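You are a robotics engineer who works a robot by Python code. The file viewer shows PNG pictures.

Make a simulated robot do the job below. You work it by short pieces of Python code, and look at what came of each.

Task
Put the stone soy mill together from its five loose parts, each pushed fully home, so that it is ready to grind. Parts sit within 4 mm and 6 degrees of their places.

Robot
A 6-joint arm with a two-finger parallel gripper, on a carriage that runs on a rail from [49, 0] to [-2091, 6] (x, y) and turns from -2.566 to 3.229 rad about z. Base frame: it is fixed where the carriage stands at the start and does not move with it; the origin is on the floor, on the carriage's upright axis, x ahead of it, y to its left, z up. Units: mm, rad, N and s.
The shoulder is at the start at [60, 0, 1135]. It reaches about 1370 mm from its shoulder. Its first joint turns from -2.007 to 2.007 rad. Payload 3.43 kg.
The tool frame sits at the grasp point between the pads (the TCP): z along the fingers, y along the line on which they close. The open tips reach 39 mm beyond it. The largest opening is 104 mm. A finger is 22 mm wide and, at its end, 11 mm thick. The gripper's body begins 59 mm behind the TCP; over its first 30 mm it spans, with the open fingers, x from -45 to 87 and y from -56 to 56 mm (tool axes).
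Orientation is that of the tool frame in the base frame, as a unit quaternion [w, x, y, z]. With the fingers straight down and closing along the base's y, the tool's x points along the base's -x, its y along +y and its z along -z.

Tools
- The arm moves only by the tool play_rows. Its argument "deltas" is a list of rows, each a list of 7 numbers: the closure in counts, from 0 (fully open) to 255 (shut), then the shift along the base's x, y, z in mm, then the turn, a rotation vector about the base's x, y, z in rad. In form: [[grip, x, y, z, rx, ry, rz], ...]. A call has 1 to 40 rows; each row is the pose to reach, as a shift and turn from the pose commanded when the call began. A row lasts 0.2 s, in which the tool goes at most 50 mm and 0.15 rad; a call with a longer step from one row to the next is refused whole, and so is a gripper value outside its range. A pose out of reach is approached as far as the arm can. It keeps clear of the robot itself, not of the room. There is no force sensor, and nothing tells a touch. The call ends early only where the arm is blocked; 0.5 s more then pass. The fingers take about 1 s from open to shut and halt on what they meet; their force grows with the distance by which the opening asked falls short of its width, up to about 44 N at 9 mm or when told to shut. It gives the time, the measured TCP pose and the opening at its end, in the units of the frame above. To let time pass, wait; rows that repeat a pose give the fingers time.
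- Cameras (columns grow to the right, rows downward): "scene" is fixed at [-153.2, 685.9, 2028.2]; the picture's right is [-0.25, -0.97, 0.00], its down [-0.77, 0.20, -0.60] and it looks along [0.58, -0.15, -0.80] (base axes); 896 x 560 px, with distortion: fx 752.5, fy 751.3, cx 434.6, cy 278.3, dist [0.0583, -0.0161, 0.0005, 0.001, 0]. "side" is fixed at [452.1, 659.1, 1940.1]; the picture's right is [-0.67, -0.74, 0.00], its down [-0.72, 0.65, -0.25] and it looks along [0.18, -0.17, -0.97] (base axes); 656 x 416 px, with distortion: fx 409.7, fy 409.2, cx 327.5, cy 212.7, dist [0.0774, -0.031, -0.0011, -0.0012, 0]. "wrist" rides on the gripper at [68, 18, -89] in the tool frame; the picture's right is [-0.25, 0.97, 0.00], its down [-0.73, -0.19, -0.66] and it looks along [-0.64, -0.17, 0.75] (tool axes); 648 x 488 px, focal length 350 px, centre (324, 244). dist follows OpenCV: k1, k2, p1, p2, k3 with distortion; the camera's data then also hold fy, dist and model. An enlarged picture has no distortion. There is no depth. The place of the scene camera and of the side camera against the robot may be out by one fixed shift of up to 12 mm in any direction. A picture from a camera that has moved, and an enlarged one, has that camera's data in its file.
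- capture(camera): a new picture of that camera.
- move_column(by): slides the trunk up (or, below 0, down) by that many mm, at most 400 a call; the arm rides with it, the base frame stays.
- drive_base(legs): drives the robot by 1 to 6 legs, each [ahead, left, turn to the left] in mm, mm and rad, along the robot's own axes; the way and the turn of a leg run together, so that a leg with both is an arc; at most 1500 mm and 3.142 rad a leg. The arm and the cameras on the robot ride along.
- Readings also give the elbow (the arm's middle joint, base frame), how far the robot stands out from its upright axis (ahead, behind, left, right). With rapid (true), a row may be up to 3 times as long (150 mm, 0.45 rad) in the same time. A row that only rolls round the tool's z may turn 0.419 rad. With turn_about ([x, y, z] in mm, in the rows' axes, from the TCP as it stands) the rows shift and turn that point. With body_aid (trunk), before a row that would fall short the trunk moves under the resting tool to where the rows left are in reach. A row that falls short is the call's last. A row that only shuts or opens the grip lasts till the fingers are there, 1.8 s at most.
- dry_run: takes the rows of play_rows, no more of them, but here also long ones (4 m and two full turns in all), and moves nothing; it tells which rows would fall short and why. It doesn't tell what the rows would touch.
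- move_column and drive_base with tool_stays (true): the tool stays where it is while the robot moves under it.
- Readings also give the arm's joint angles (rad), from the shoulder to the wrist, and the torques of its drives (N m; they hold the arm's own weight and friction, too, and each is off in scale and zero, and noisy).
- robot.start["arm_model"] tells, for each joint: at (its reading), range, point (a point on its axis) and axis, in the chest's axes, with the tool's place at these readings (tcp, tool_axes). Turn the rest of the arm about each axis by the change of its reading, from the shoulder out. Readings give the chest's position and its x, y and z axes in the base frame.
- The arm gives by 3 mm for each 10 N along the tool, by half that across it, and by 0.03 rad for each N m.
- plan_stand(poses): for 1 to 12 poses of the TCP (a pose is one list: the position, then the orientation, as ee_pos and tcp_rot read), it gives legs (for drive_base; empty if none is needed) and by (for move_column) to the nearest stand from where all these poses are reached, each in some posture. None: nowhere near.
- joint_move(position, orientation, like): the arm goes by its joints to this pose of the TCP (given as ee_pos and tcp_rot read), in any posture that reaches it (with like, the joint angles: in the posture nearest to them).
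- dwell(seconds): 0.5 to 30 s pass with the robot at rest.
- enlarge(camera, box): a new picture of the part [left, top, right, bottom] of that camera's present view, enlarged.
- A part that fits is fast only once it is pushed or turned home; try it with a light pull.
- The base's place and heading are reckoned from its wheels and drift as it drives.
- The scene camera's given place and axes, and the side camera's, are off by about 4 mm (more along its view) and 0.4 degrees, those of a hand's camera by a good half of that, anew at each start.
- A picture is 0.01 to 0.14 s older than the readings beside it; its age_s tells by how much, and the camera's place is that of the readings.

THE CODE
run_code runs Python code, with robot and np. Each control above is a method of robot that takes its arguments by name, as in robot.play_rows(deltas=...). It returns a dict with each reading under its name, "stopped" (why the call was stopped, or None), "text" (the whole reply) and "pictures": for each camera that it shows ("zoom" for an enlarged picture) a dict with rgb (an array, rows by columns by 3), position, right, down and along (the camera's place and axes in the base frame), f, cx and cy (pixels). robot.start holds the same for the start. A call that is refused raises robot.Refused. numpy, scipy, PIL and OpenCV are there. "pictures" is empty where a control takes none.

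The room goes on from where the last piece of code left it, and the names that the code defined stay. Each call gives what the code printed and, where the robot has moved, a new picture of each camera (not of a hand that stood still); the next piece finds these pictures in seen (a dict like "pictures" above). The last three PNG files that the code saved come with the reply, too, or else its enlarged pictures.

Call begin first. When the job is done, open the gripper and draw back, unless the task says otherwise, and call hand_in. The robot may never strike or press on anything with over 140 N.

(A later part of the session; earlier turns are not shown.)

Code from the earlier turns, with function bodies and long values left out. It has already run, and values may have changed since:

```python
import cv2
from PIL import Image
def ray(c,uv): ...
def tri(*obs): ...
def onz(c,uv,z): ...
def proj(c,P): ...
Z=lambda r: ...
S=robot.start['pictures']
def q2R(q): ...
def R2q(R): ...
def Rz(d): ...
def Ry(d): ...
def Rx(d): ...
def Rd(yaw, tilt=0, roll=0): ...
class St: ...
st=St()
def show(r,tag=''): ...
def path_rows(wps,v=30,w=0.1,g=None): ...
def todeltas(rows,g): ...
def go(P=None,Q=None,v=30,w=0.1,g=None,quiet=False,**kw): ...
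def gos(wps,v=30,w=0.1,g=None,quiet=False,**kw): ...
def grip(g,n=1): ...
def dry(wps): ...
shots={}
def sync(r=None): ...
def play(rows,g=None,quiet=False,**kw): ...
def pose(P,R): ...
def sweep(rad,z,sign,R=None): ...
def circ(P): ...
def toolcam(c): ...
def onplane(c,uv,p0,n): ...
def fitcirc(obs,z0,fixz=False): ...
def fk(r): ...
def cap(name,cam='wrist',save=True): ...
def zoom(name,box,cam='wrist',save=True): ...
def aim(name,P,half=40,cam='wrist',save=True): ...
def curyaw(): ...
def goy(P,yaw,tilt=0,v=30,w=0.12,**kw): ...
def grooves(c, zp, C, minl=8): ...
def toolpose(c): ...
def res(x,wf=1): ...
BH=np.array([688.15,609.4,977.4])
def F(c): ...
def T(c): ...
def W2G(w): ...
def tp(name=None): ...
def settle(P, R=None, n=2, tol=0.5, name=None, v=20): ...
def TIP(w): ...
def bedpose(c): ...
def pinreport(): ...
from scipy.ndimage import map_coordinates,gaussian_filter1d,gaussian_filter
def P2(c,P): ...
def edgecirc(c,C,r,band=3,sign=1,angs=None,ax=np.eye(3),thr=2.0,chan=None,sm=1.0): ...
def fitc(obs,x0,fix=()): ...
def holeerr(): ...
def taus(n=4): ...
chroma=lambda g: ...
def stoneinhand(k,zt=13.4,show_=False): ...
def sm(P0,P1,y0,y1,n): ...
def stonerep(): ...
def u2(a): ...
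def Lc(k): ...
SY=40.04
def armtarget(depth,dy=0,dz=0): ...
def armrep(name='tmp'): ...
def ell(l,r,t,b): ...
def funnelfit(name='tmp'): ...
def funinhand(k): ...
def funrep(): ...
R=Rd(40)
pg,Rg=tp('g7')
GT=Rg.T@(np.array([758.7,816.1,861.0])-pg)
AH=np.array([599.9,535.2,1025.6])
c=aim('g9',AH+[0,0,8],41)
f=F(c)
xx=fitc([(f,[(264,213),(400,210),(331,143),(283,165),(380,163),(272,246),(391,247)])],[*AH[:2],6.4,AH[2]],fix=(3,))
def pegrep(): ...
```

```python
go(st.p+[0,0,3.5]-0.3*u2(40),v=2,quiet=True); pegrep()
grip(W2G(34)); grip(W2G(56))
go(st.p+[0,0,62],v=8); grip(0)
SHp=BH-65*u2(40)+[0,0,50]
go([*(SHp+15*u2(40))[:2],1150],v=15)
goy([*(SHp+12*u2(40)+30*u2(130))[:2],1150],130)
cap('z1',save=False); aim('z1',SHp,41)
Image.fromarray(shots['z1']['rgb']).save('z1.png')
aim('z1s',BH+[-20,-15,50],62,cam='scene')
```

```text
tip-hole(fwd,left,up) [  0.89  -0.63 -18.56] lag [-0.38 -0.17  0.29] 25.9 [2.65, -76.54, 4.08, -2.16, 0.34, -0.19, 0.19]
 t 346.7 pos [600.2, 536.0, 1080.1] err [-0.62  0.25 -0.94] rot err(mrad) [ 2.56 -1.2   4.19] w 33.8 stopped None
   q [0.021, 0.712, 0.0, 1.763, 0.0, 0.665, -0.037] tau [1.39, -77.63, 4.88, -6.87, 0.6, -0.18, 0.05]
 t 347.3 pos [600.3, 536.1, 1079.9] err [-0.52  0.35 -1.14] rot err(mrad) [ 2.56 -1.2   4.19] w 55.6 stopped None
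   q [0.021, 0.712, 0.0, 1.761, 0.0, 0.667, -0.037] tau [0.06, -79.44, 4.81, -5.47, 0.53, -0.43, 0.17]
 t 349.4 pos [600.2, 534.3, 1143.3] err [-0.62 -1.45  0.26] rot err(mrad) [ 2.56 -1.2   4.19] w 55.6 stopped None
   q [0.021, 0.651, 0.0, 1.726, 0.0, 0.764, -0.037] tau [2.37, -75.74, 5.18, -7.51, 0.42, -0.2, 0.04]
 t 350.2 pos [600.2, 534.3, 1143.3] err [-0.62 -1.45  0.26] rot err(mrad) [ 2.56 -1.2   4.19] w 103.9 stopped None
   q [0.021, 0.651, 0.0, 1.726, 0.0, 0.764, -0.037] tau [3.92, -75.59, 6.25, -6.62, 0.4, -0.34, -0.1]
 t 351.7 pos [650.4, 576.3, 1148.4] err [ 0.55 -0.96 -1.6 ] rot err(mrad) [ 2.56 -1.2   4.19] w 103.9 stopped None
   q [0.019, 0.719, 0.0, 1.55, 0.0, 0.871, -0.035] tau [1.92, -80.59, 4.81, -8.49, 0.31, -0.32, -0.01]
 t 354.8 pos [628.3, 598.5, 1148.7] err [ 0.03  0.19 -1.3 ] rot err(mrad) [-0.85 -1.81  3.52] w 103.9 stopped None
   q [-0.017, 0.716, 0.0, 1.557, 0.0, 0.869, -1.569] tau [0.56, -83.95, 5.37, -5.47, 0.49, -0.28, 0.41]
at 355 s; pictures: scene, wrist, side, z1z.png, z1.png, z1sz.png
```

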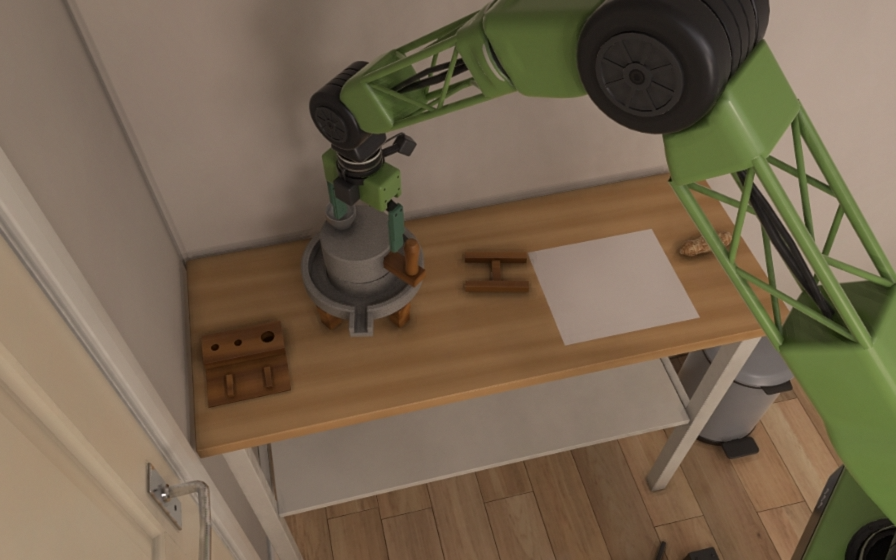

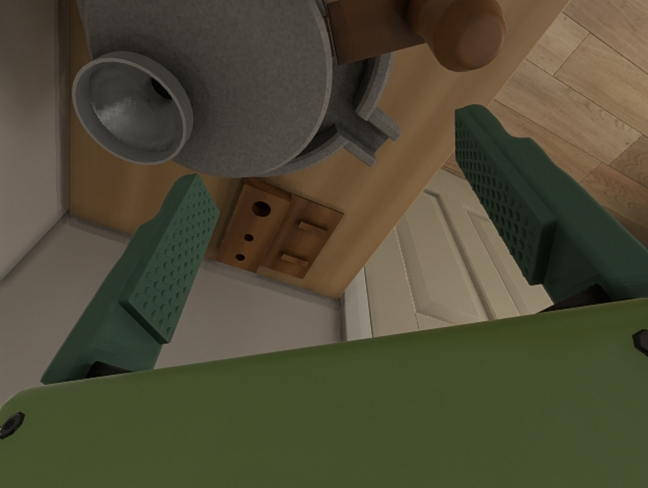

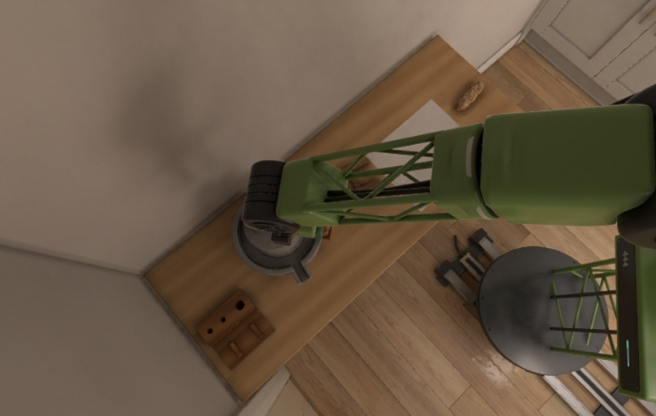

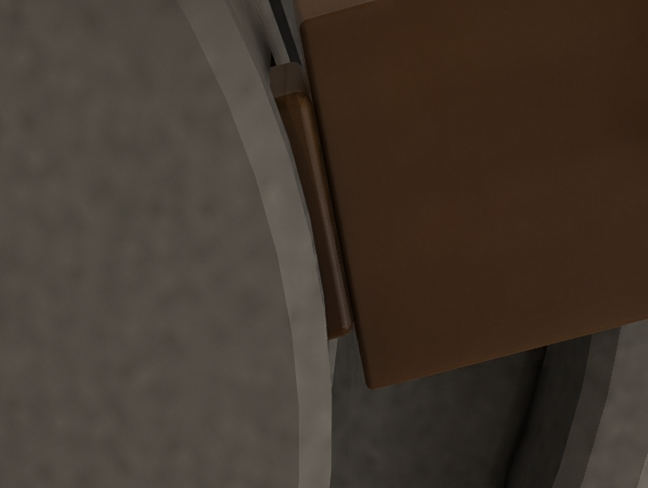

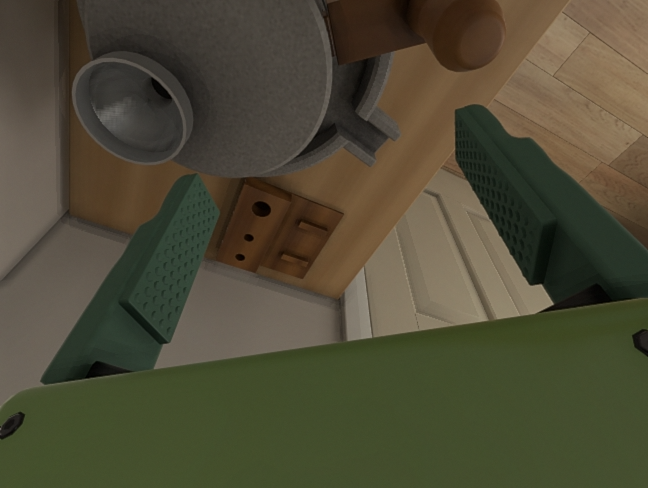

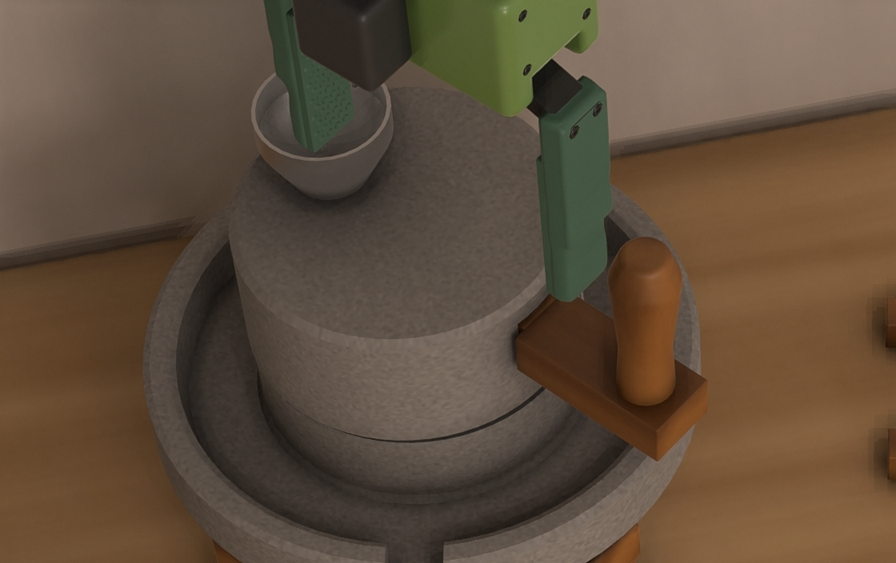

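```python
f=F('z1z')
for u,z in(((301,22),1026.8),((369,388),1026.8),((274,97),1027.9),((329,339),1027.9)): print(Rz(-SY)@(onz(f,u,z)-BH))
R=Rd(40,6); FE=np.array([-11,57.5,39.3])
END=BH-131.3*u2(SY)-0.9*u2(130); END[2]=1013
go([600,560,1170],v=20)
goy([*(END-30*u2(40)-R@FE)[:2],1170],40)
go(END-25*u2(40)-R@FE,R,v=15)
settle(END-6*u2(40)-R@FE,R,v=5,n=1)
cap('z2'); aim('z2s',END+[15,12,25],42,cam='scene')
```

```text
[-65.93 -13.87  49.4 ]
[-65.05  15.31  49.4 ]
[-62.38  -9.39  50.5 ]
[-62.46  10.08  50.5 ]
 t 355.8 pos [600.5, 560.3, 1168.0] err [ 0.5  0.3 -2. ] rot err(mrad) [ 0.97 -2.66 -2.76] w 103.9 stopped None
   q [-0.003, 0.646, 0.0, 1.667, 0.002, 0.829, -1.58] tau [0.36, -76.79, 6.09, -8.16, 0.58, -0.38, 0.19]
 t 359.0 pos [591.1, 451.7, 1168.5] err [ 0.44  0.46 -1.5 ] rot err(mrad) [ 2.56 -1.2   2.32] w 103.9 stopped None
   q [0.101, 0.562, 0.0, 1.847, -0.002, 0.73, -0.113] tau [2.25, -71.49, 5.02, -5.93, 0.07, -0.44, -0.31]
 t 360.9 pos [595.5, 453.2, 1049.4] err [ 1.01 -1.25 -1.53] rot err(mrad) [1.13 2.87 3.15] w 103.9 stopped None
   q [0.105, 0.679, 0.0, 1.957, 0.033, 0.403, -0.15] tau [2.38, -72.92, 6.81, -4.56, 0.48, -0.29, -0.23]
settled [ 609.94  466.98 1050.91] err [ 0.89  0.31 -0.03] rot [-0.05  1.79  2.27] cmd-P [0.98 0.55 0.41] w 103.9 tau [1.9, -76.0, 4.7, -5.68, 0.54, -0.53, -0.02]
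at 363 s; pictures: scene, wrist, side, z2.png, z2sz.png
```

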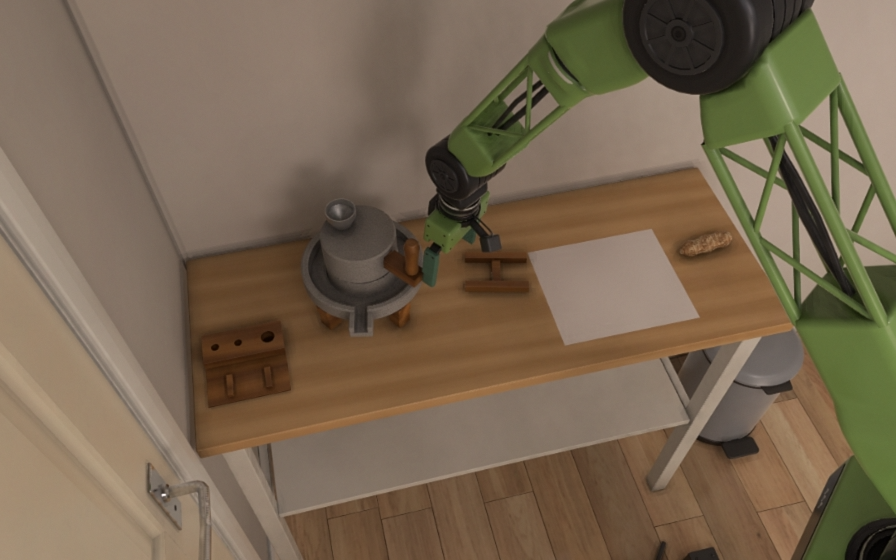

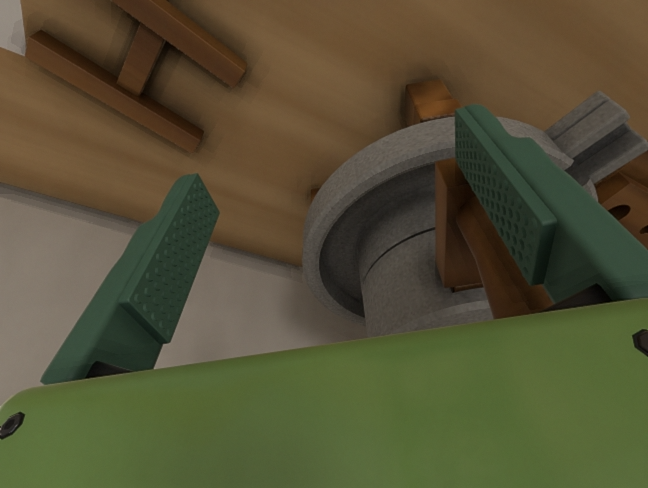

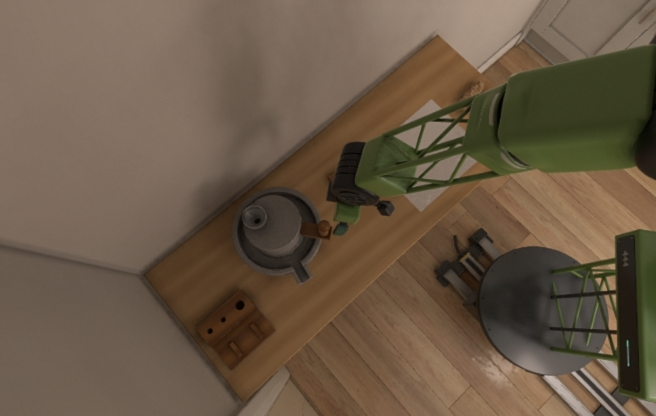

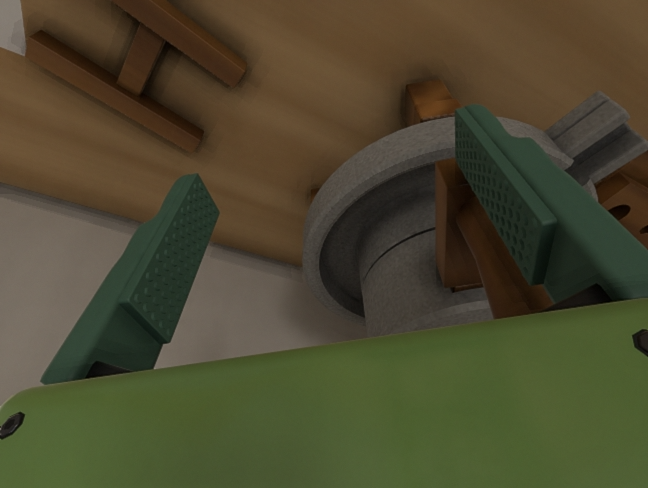

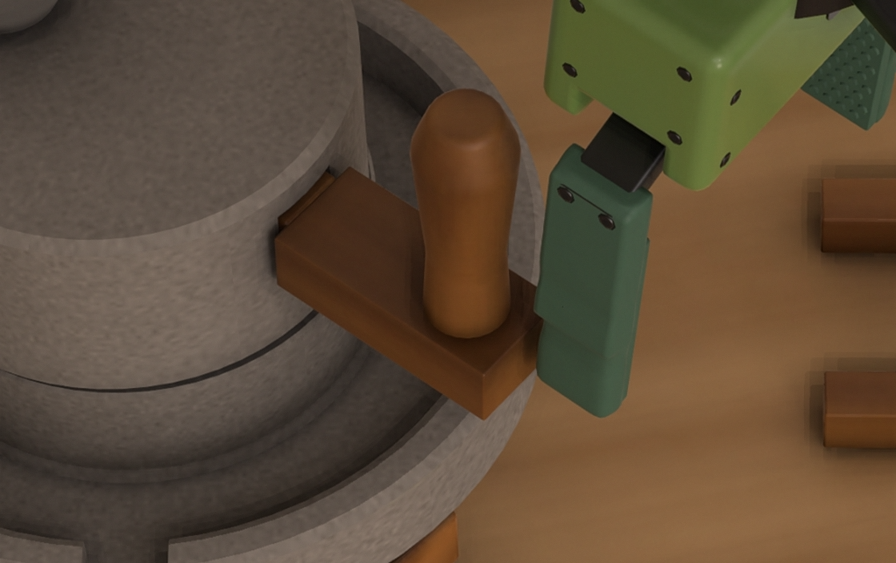

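```python
box=[262,195,342,245]
def sz(name):
    u=proj(S['scene'],[SHp])[0]; return zoom(name,[368,240,428,278],cam='scene',save=False)
sz('y0')
for s in (3,1.5,1.5,1.5,1.5,1.5,1.5):
    go(st.p+s*u2(40),v=1.5,quiet=True); p,Rm=tp('tmp')
    d=Rz(-40)@(p+Rm@FE-END);lag=Rz(-40)@(p-st.p);print('edge-end',d,'lag',lag,st.last['joint torques'])
    if st.last['joint torques'][5]<-3.2: break
sz('y1')
go(st.p-12*u2(40),v=2,quiet=True)
sz('y2')
Image.fromarray(np.vstack([shots['y%d'%j]['rgb'][60:420] for j in range(3)])).save('m.png')
```

```text
edge-end [-2.37 -0.45  0.26] lag [-0.3  -0.34 -0.22] [6.12, -77.37, 4.43, -4.03, 0.28, -0.41, 0.0]
edge-end [-2.04  0.05 -0.21] lag [-1.49  0.17 -0.68] [1.58, -76.22, 5.24, -5.07, 0.16, -0.75, 0.18]
edge-end [-1.44 -0.13 -0.98] lag [-2.15 -0.05 -1.44] [1.46, -76.98, 3.31, -5.33, 0.56, -1.38, 0.69]
edge-end [-0.65 -0.23 -0.66] lag [-2.55 -0.2  -1.06] [-0.14, -76.28, 4.58, -8.56, 0.87, -1.86, 0.52]
edge-end [-0.51  0.07 -0.68] lag [-3.56  0.01 -1.11] [1.1, -77.58, 5.17, -7.41, 1.0, -2.6, 0.76]
edge-end [-0.92 -1.48 -0.17] lag [-4.74 -1.6  -0.42] [-0.76, -77.03, 6.36, -7.37, 1.41, -3.79, 0.46]
at 367 s; pictures: scene, wrist, side, m.png
```

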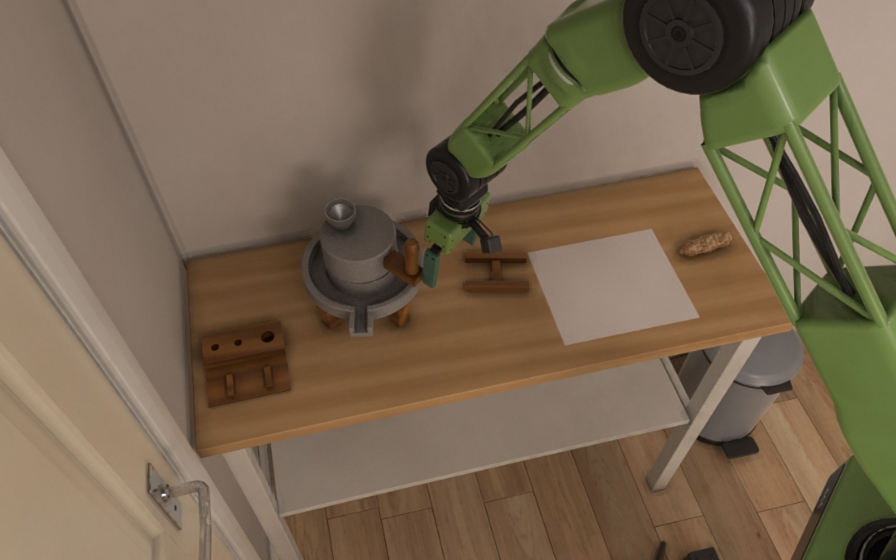

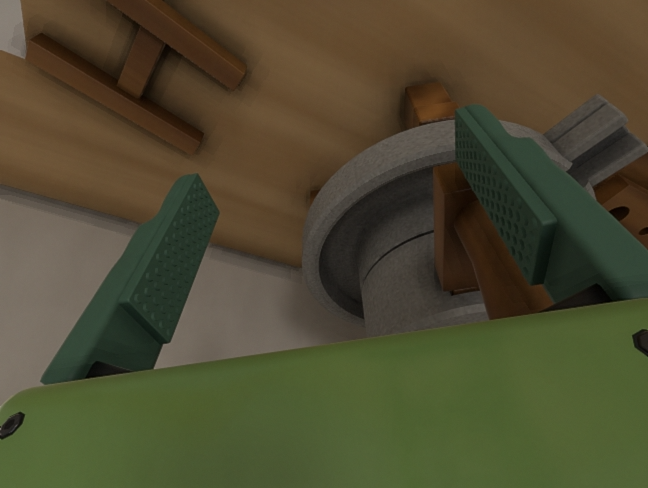

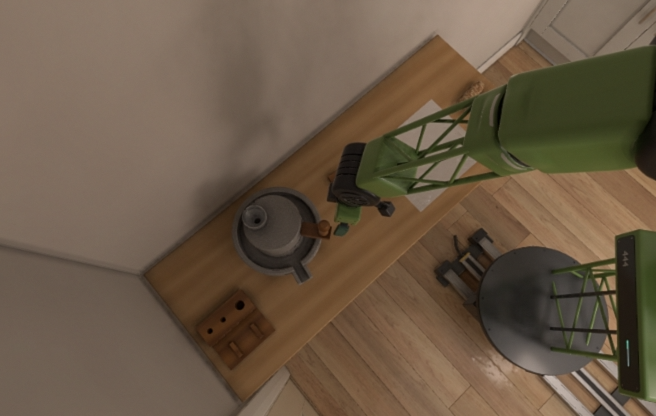

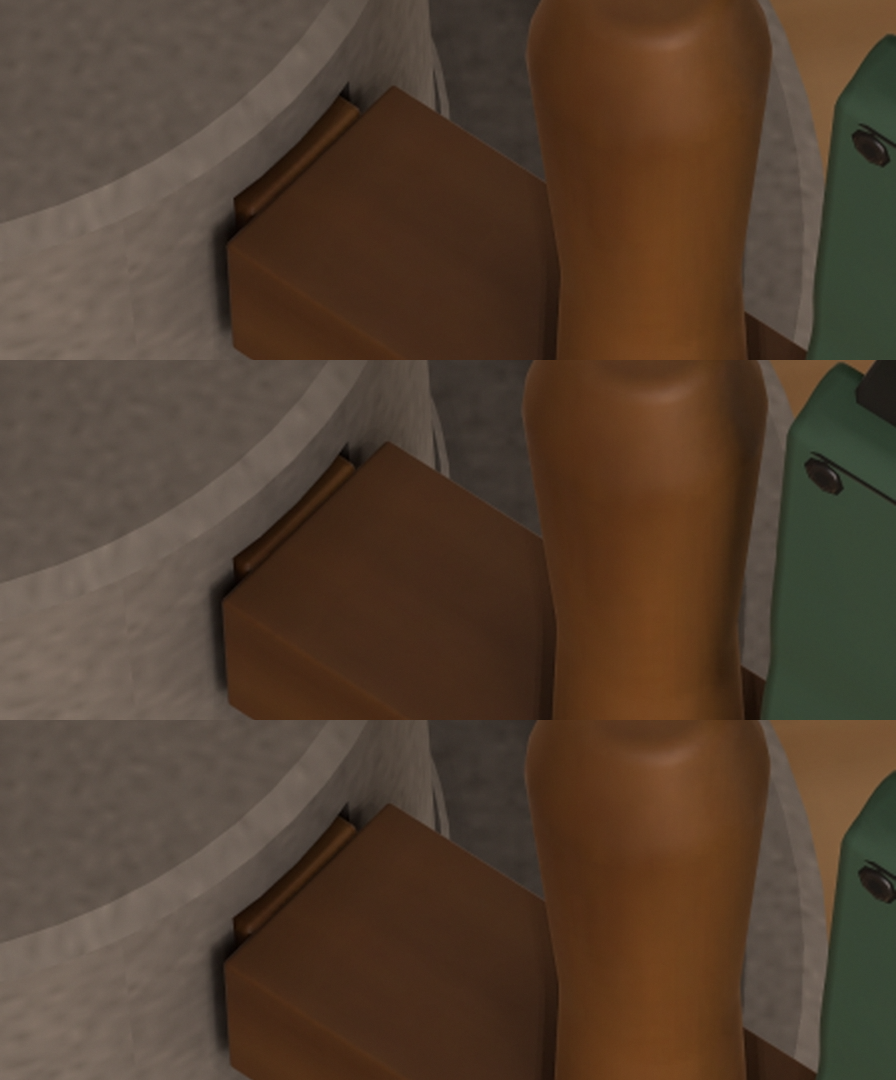

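```python
go(st.p-10*u2(40)+[0,0,10],v=8,quiet=True)
go([st.p[0],st.p[1],1165],Rd(40),v=20)
R=Rd(40); FE2=np.array([11,0,20.4])
FAR=BH+67.0*u2(40); FAR[2]=1012
go([*(FAR+14*u2(40)-R@FE2)[:2],1165],R,v=25,g=255)
go(FAR+14*u2(40)-R@FE2,R,v=12)
settle(FAR+4*u2(40)-R@FE2,R,v=4,n=1)
def sz2(name): return zoom(name,[318,235,408,292],cam='scene',save=False)
sz2('y3')
aim('z3s',BH+[20,15,55],50,cam='scene')
```

```text
t 369.4 pos [601.0, 459.0, 1162.3] err [-0.21 -0.82 -2.7 ] rot err(mrad) [ 0.   -0.   -0.25] w 104.2 stopped None
   q [0.099, 0.581, 0.0, 1.82, 0.0, 0.74, -0.113] tau [0.47, -70.88, 5.38, -7.24, 0.6, -0.26, -0.05]
 t 372.0 pos [758.9, 666.7, 1163.3] err [ 0.27 -1.84 -1.7 ] rot err(mrad) [ 3.76  1.37 -0.25] w 0.1 stopped None
   q [0.016, 0.911, 0.0, 1.077, 0.005, 1.154, -0.03] tau [0.23, -96.61, 7.67, -8.55, 0.65, -0.33, -0.07]
 t 374.9 pos [757.5, 668.0, 1031.1] err [-1.13 -0.54 -1.3 ] rot err(mrad) [ 5.64  2.05 -0.25] w 0.1 stopped None
   q [0.014, 1.004, 0.0, 1.166, 0.005, 0.97, -0.031] tau [3.45, -99.76, 6.61, -9.38, 0.28, -0.3, 0.03]
settled [ 751.05  660.52 1032.95] err [ 0.09 -1.59  0.55] rot [4.45 2.61 0.55] cmd-P [ 0.8  -0.46  2.12] w 0.1 tau [1.2, -98.01, 3.45, -8.05, 0.51, -0.4, 0.14]
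at 376 s; pictures: scene, wrist, side, z3sz.png
```

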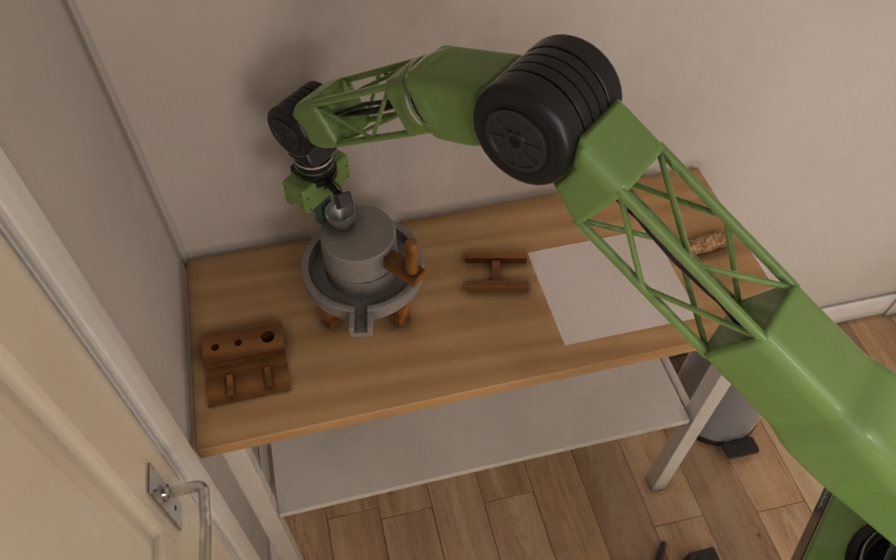

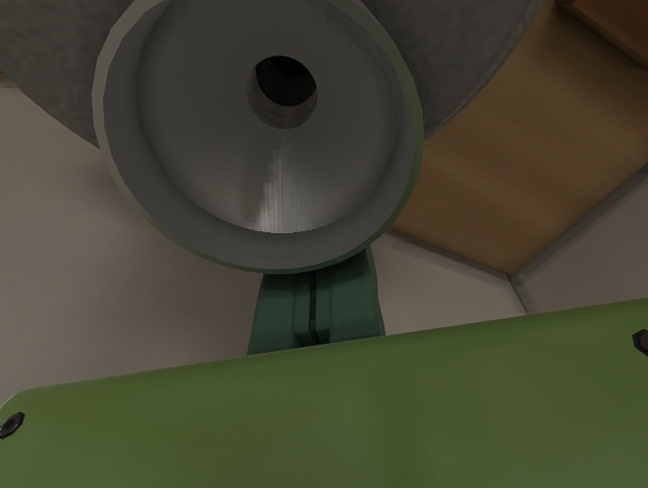

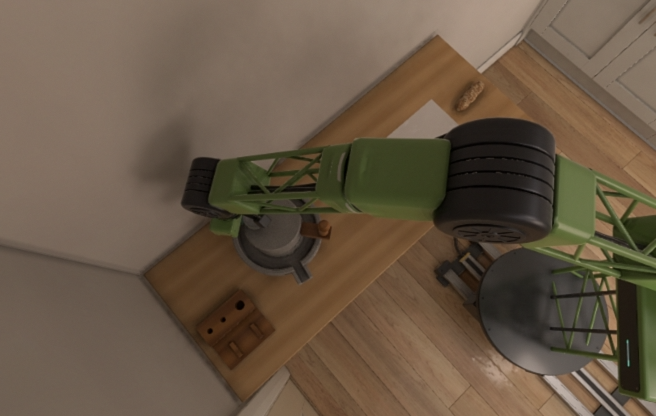

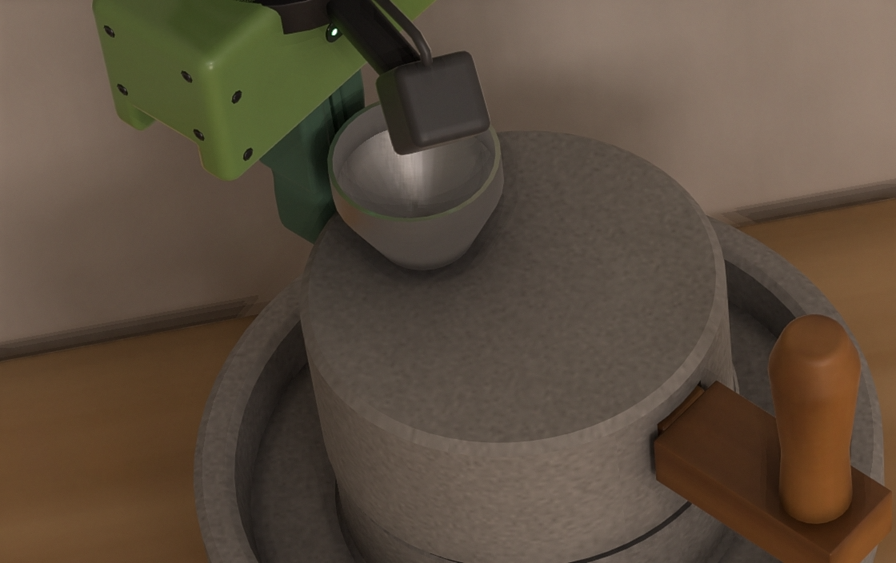

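```python
c0=shots['y3']; Pm=BH-25*u2(40)+[0,0,60]
def shift(c):
    u=proj(c0,[Pm])[0].astype(int); h=110
    g0=cv2.cvtColor(c0['rgb'],cv2.COLOR_RGB2GRAY).astype('f4');g1=cv2.cvtColor(c['rgb'],cv2.COLOR_RGB2GRAY).astype('f4')
    hp=lambda g:gaussian_filter(g,1.2)-gaussian_filter(g,10)
    t=hp(g0)[max(0,u[1]-h):u[1]+h,u[0]-h:u[0]+h+60];m=cv2.matchTemplate(hp(g1),t,cv2.TM_CCOEFF_NORMED)
    _,sc_,_,loc=cv2.minMaxLoc(m);du=np.array(loc)-[u[0]-h,max(0,u[1]-h)]
    return Rz(-40)@(onz(c0,u+du,Pm[2])-onz(c0,u,Pm[2])),sc_
print(proj(c0,[Pm]))
for k in range(10):
    go(st.p-(2 if k==0 else 0.8)*u2(40),v=1,quiet=True); p,Rm=tp('tmp')
    sh,sc_=shift(sz2('y4'))
    print('edge',Rz(-40)@(p+Rm@FE2-FAR),'stone shift',sh,round(sc_,2),st.last['joint torques'][5])
    if sh[0]<-1.4 or st.last['joint torques'][5]>3.5: break
go(st.p+12*u2(40),v=2,quiet=True); print(shift(sz2('y5')))
Image.fromarray(np.vstack([shots['y3']['rgb'],shots['y5']['rgb']])).save('m.png')
```

```text
[[496.26  88.97]]
edge [ 1.04 -1.38  0.95] stone shift [0. 0. 0.] 0.99 -0.48
edge [ 1.11 -1.34  1.  ] stone shift [0. 0. 0.] 0.99 -0.04
edge [ 0.64 -1.41  0.58] stone shift [0. 0. 0.] 0.99 -0.11
edge [ 0.79 -1.27  0.63] stone shift [0. 0. 0.] 0.99 0.71
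edge [ 0.31 -1.36  0.41] stone shift [0. 0. 0.] 0.98 0.75
edge [ 0.31 -1.4   0.9 ] stone shift [-0.7   0.05  0.  ] 0.97 1.46
edge [-0.86 -1.35  0.54] stone shift [-0.7   0.05  0.  ] 0.97 1.47
edge [-1.48 -1.82  0.85] stone shift [-1.97 -0.03  0.  ] 0.98 1.68
(array([-2.11,  0.14,  0.  ]), 0.9742451906204224)
at 382 s; pictures: scene, wrist, side, m.png
```

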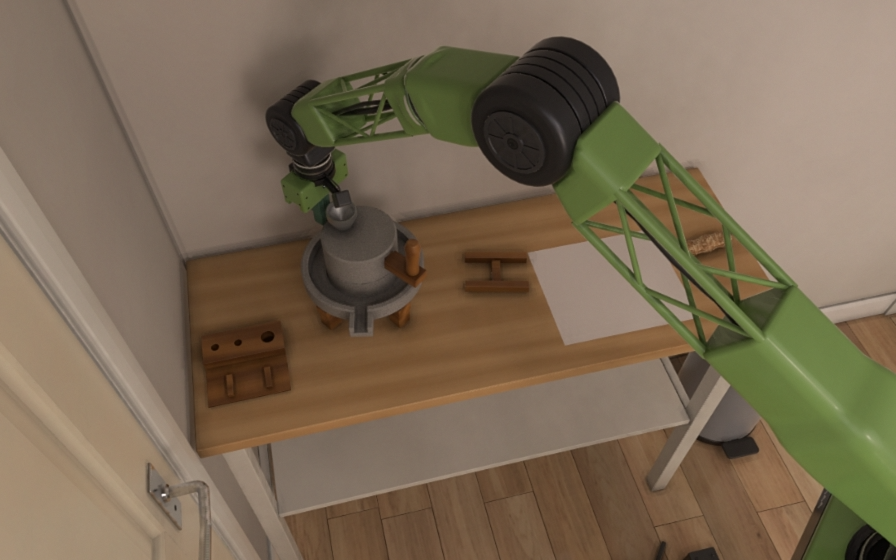

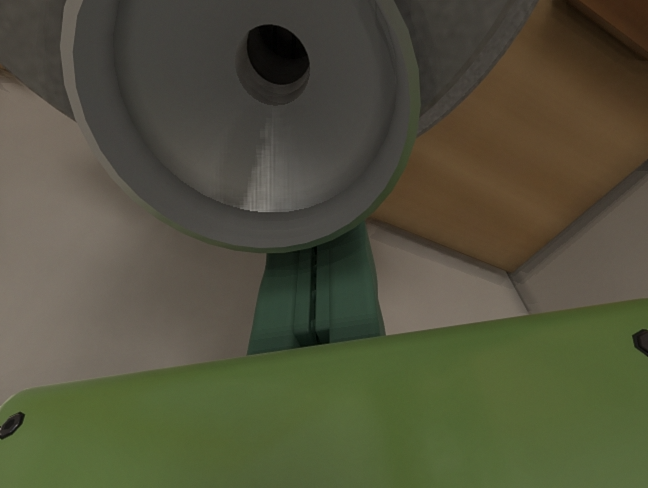

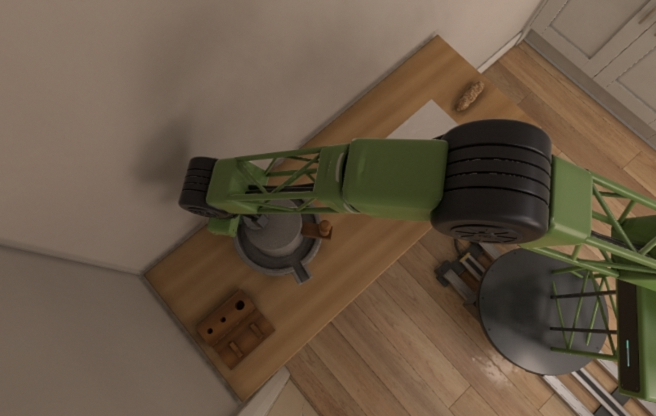

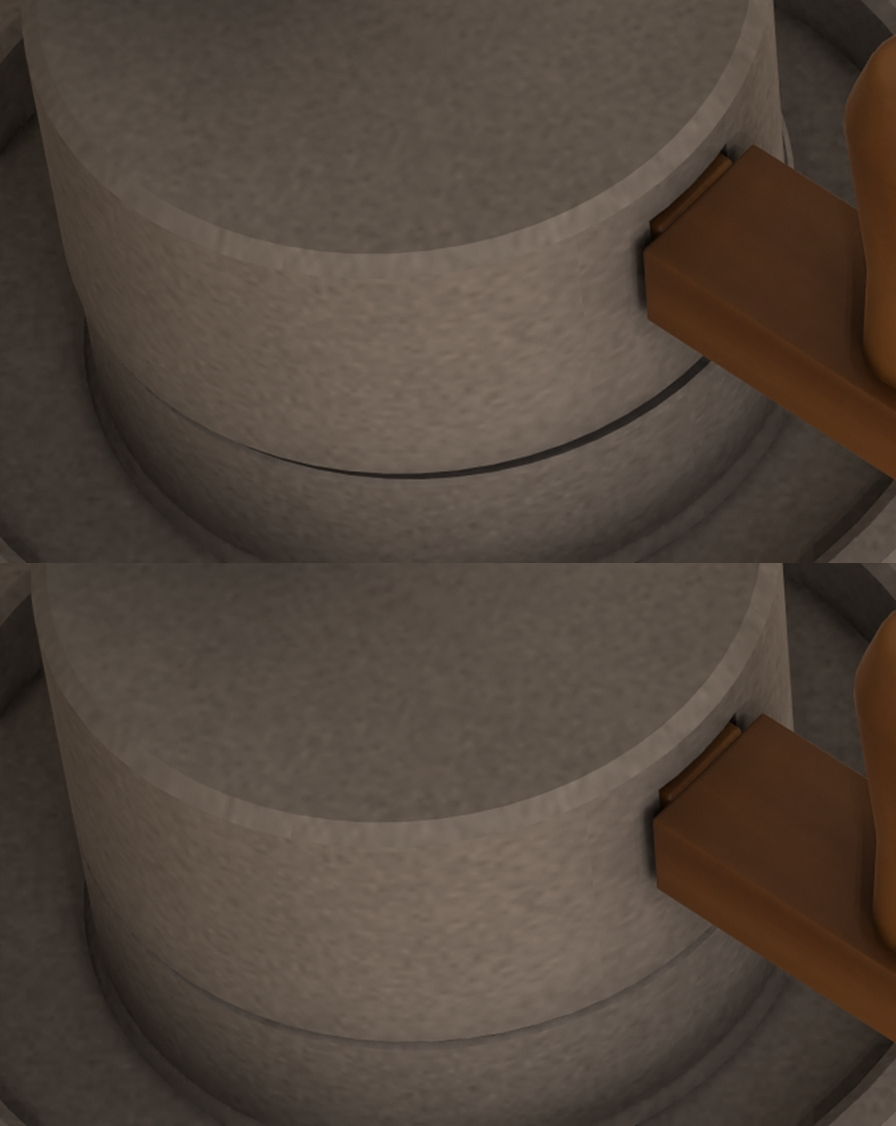

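```python
go(st.p+8*u2(40),v=4,quiet=True)
go([st.p[0],st.p[1],1175],v=15); grip(0)
goy([*(BH-40*u2(40)-45*u2(130))[:2],1175],130); cap('e1')
goy([*(BH-40*u2(40)+45*u2(130))[:2],1175],-50); cap('e2')
FCn=BH+35*u2(40)+[0,0,93.2]
ob=[(F(k),edgecirc(F(k),FCn,24.3,1.6,1,thr=2)) for k in('e1','e2')]
xx=fitc(ob,[*FCn[:2],24.3,FCn[2]]);print('funnel rim',Rz(-SY)@(xx[0][[0,1,3]]-BH),xx)
```

```text
t 384.9 pos [760.6, 669.5, 1175.0] err [-0.67 -0.12  0.  ] rot err(mrad) [ 5.64  2.05 -0.25] w 0.1 stopped None
   q [0.016, 0.909, 0.0, 1.052, 0.005, 1.178, -0.031] tau [3.64, -97.41, 6.01, -8.43, 0.49, -0.26, 0.23]
 t 386.0 pos [760.1, 668.8, 1175.0] err [-1.17 -0.82  0.  ] rot err(mrad) [ 4.95  3.93 -0.25] w 104.0 stopped None
   q [0.016, 0.909, 0.0, 1.056, 0.005, 1.178, -0.031] tau [2.24, -95.89, 6.75, -9.6, 0.63, -0.25, -0.08]
 t 389.3 pos [684.4, 548.0, 1175.8] err [-2.03 -1.22  0.8 ] rot err(mrad) [ 0.97 -2.66 -0.95] w 104.0 stopped None
   q [0.068, 0.71, 0.0, 1.501, -0.002, 0.925, -1.651] tau [2.3, -82.62, 6.29, -7.41, 0.39, -0.22, 0.01]
 t 395.6 pos [628.2, 618.4, 1172.7] err [-0.38  0.24 -2.3 ] rot err(mrad) [ 4.47  0.12 -0.95] w 104.0 stopped None
   q [-0.033, 0.71, 0.0, 1.506, 0.005, 0.922, 1.588] tau [4.48, -83.88, 5.14, -7.63, 0.6, -0.4, -0.07]
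funnel rim [33.98  0.01 94.92] (array([ 714.16,  631.27,   23.95, 1072.32]), np.float64(0.10925780466139656), 79)
at 396 s; pictures: scene, wrist, side, e1.png, e2.png
```

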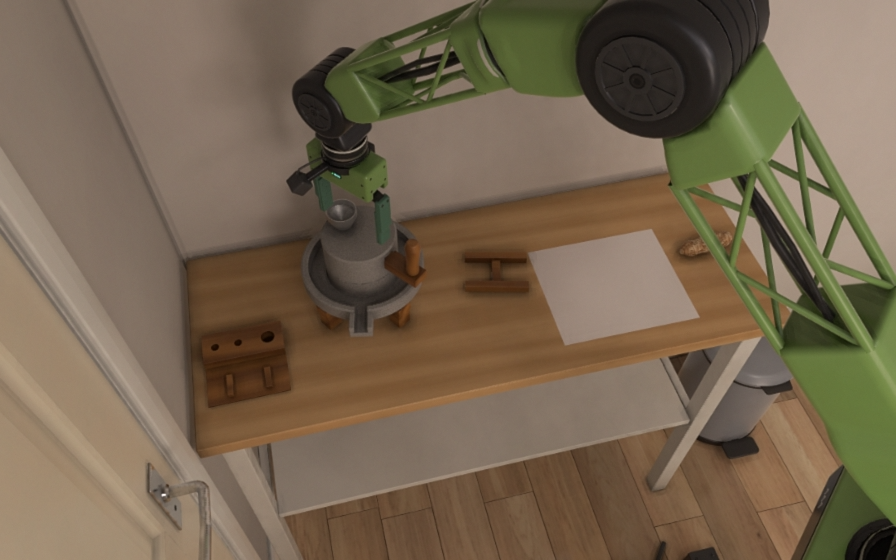

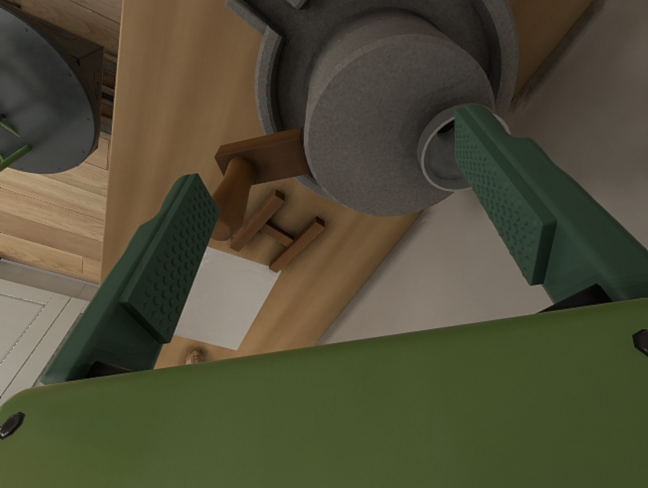

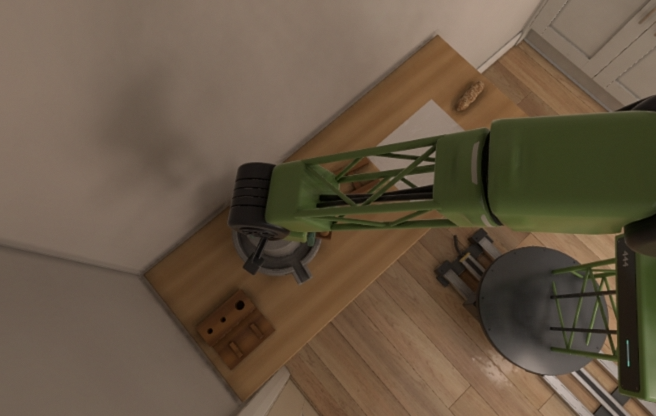

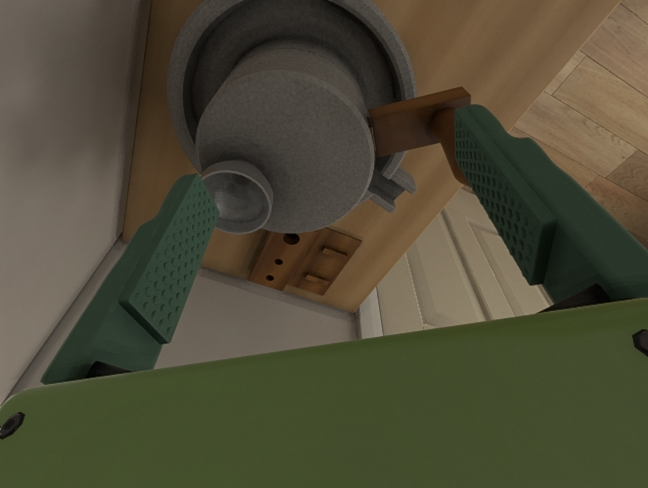

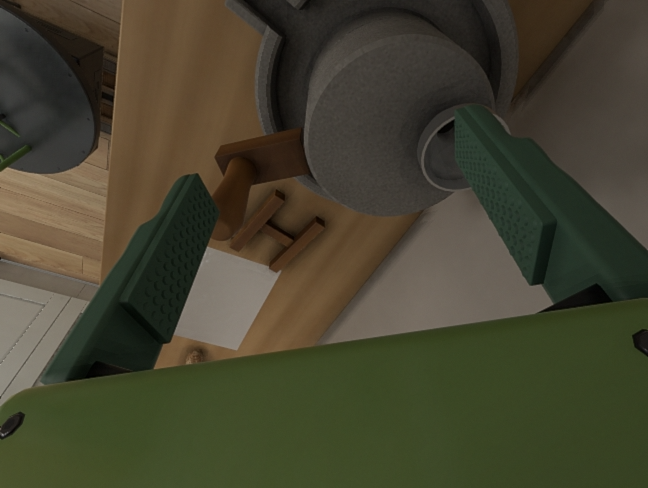

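```python
goy([600,480,1190],40); goy([600,360,1180],95)
sz2('y6')
r=robot.dwell(seconds=10); st.last=r
sz2('y7'); print('stone shift since the nudge',shift(shots['y7'])[0]-shift(shots['y5'])[0], 'pixel change',np.abs(gaussian_filter(shots['y7']['rgb'].astype(float).mean(2),2)-gaussian_filter(shots['y6']['rgb'].astype(float).mean(2),2)).max())
aim('e3s',BH+[-15,-10,35],72,cam='scene')
aim('e3t',BH+[-15,-10,35],52,cam='side')
aim('e3',BH+[-25,-20,50],95)
```

```text
t 398.9 pos [598.3, 479.4, 1188.3] err [-1.7 -0.6 -1.7] rot err(mrad) [ 4.44 -0.51  6.07] w 104.0 stopped None
   q [0.077, 0.569, 0.0, 1.775, 0.003, 0.796, -0.098] tau [2.41, -71.12, 5.02, -6.45, 0.34, -0.35, 0.16]
 t 400.9 pos [600.0, 358.1, 1180.1] err [ 0.  -1.9  0.1] rot err(mrad) [0.   0.   4.67] w 104.0 stopped None
   q [0.216, 0.511, 0.0, 1.925, 0.0, 0.709, -1.192] tau [2.33, -66.21, 5.35, -7.09, 0.59, -0.14, 0.18]
stone shift since the nudge [0. 0. 0.] pixel change 1.1641851335963906
at 411 s; pictures: scene, wrist, side, e3sz.png, e3tz.png, e3z.png
```

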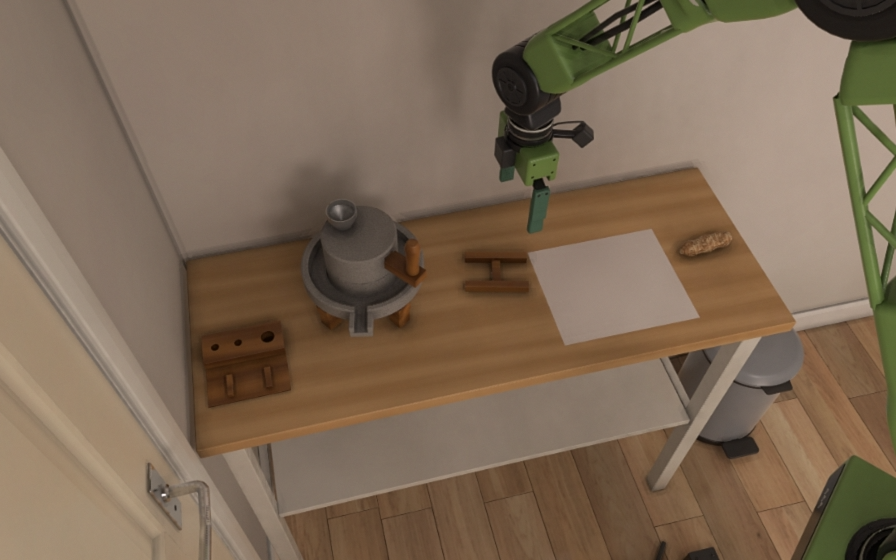

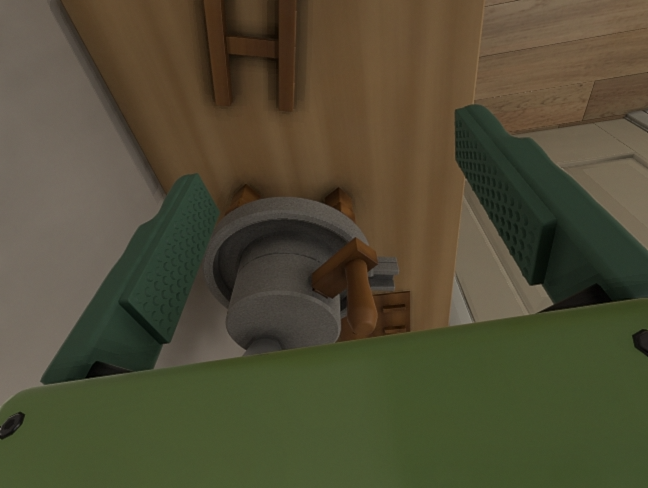

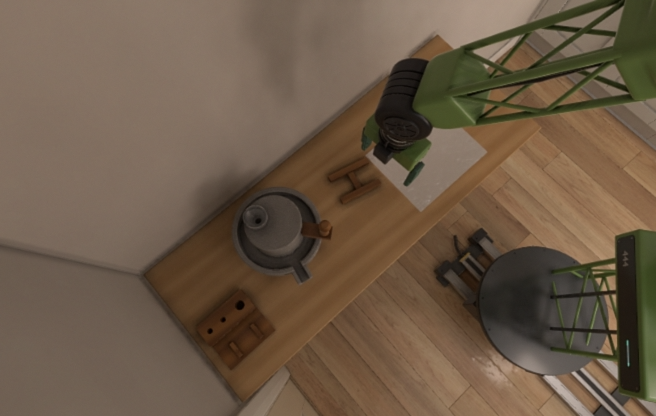

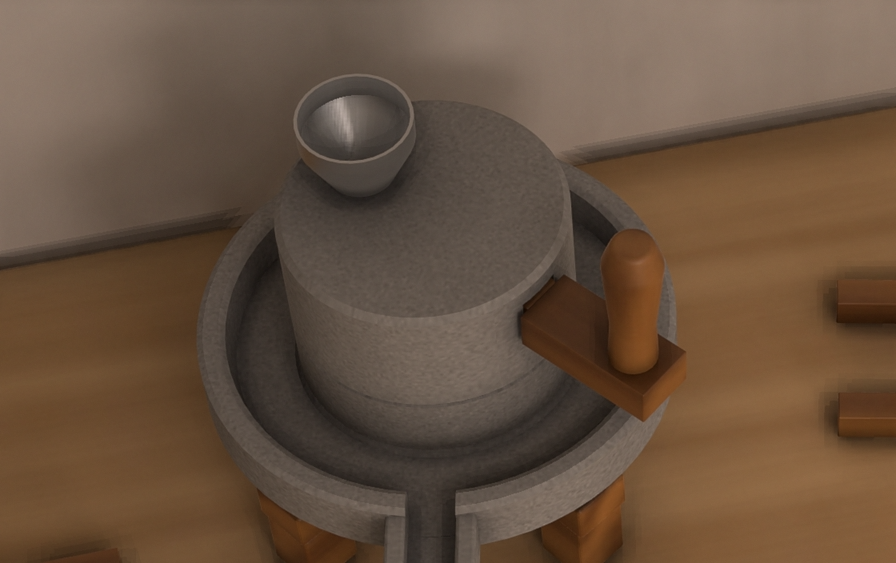

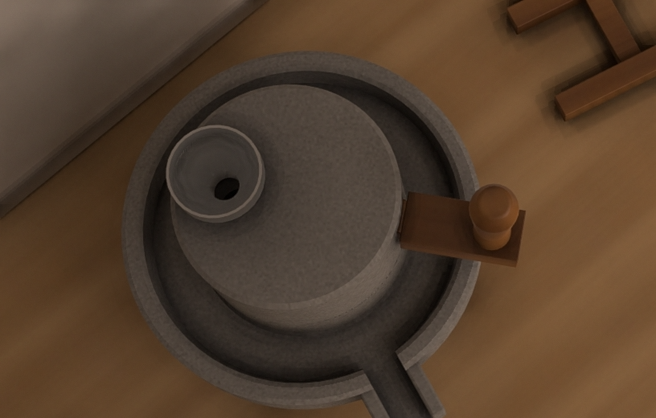

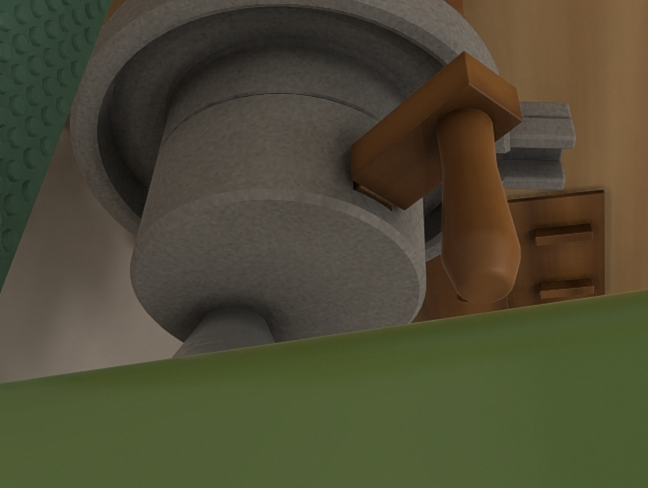

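Request:
hand_in()

```text
Handed in.
```

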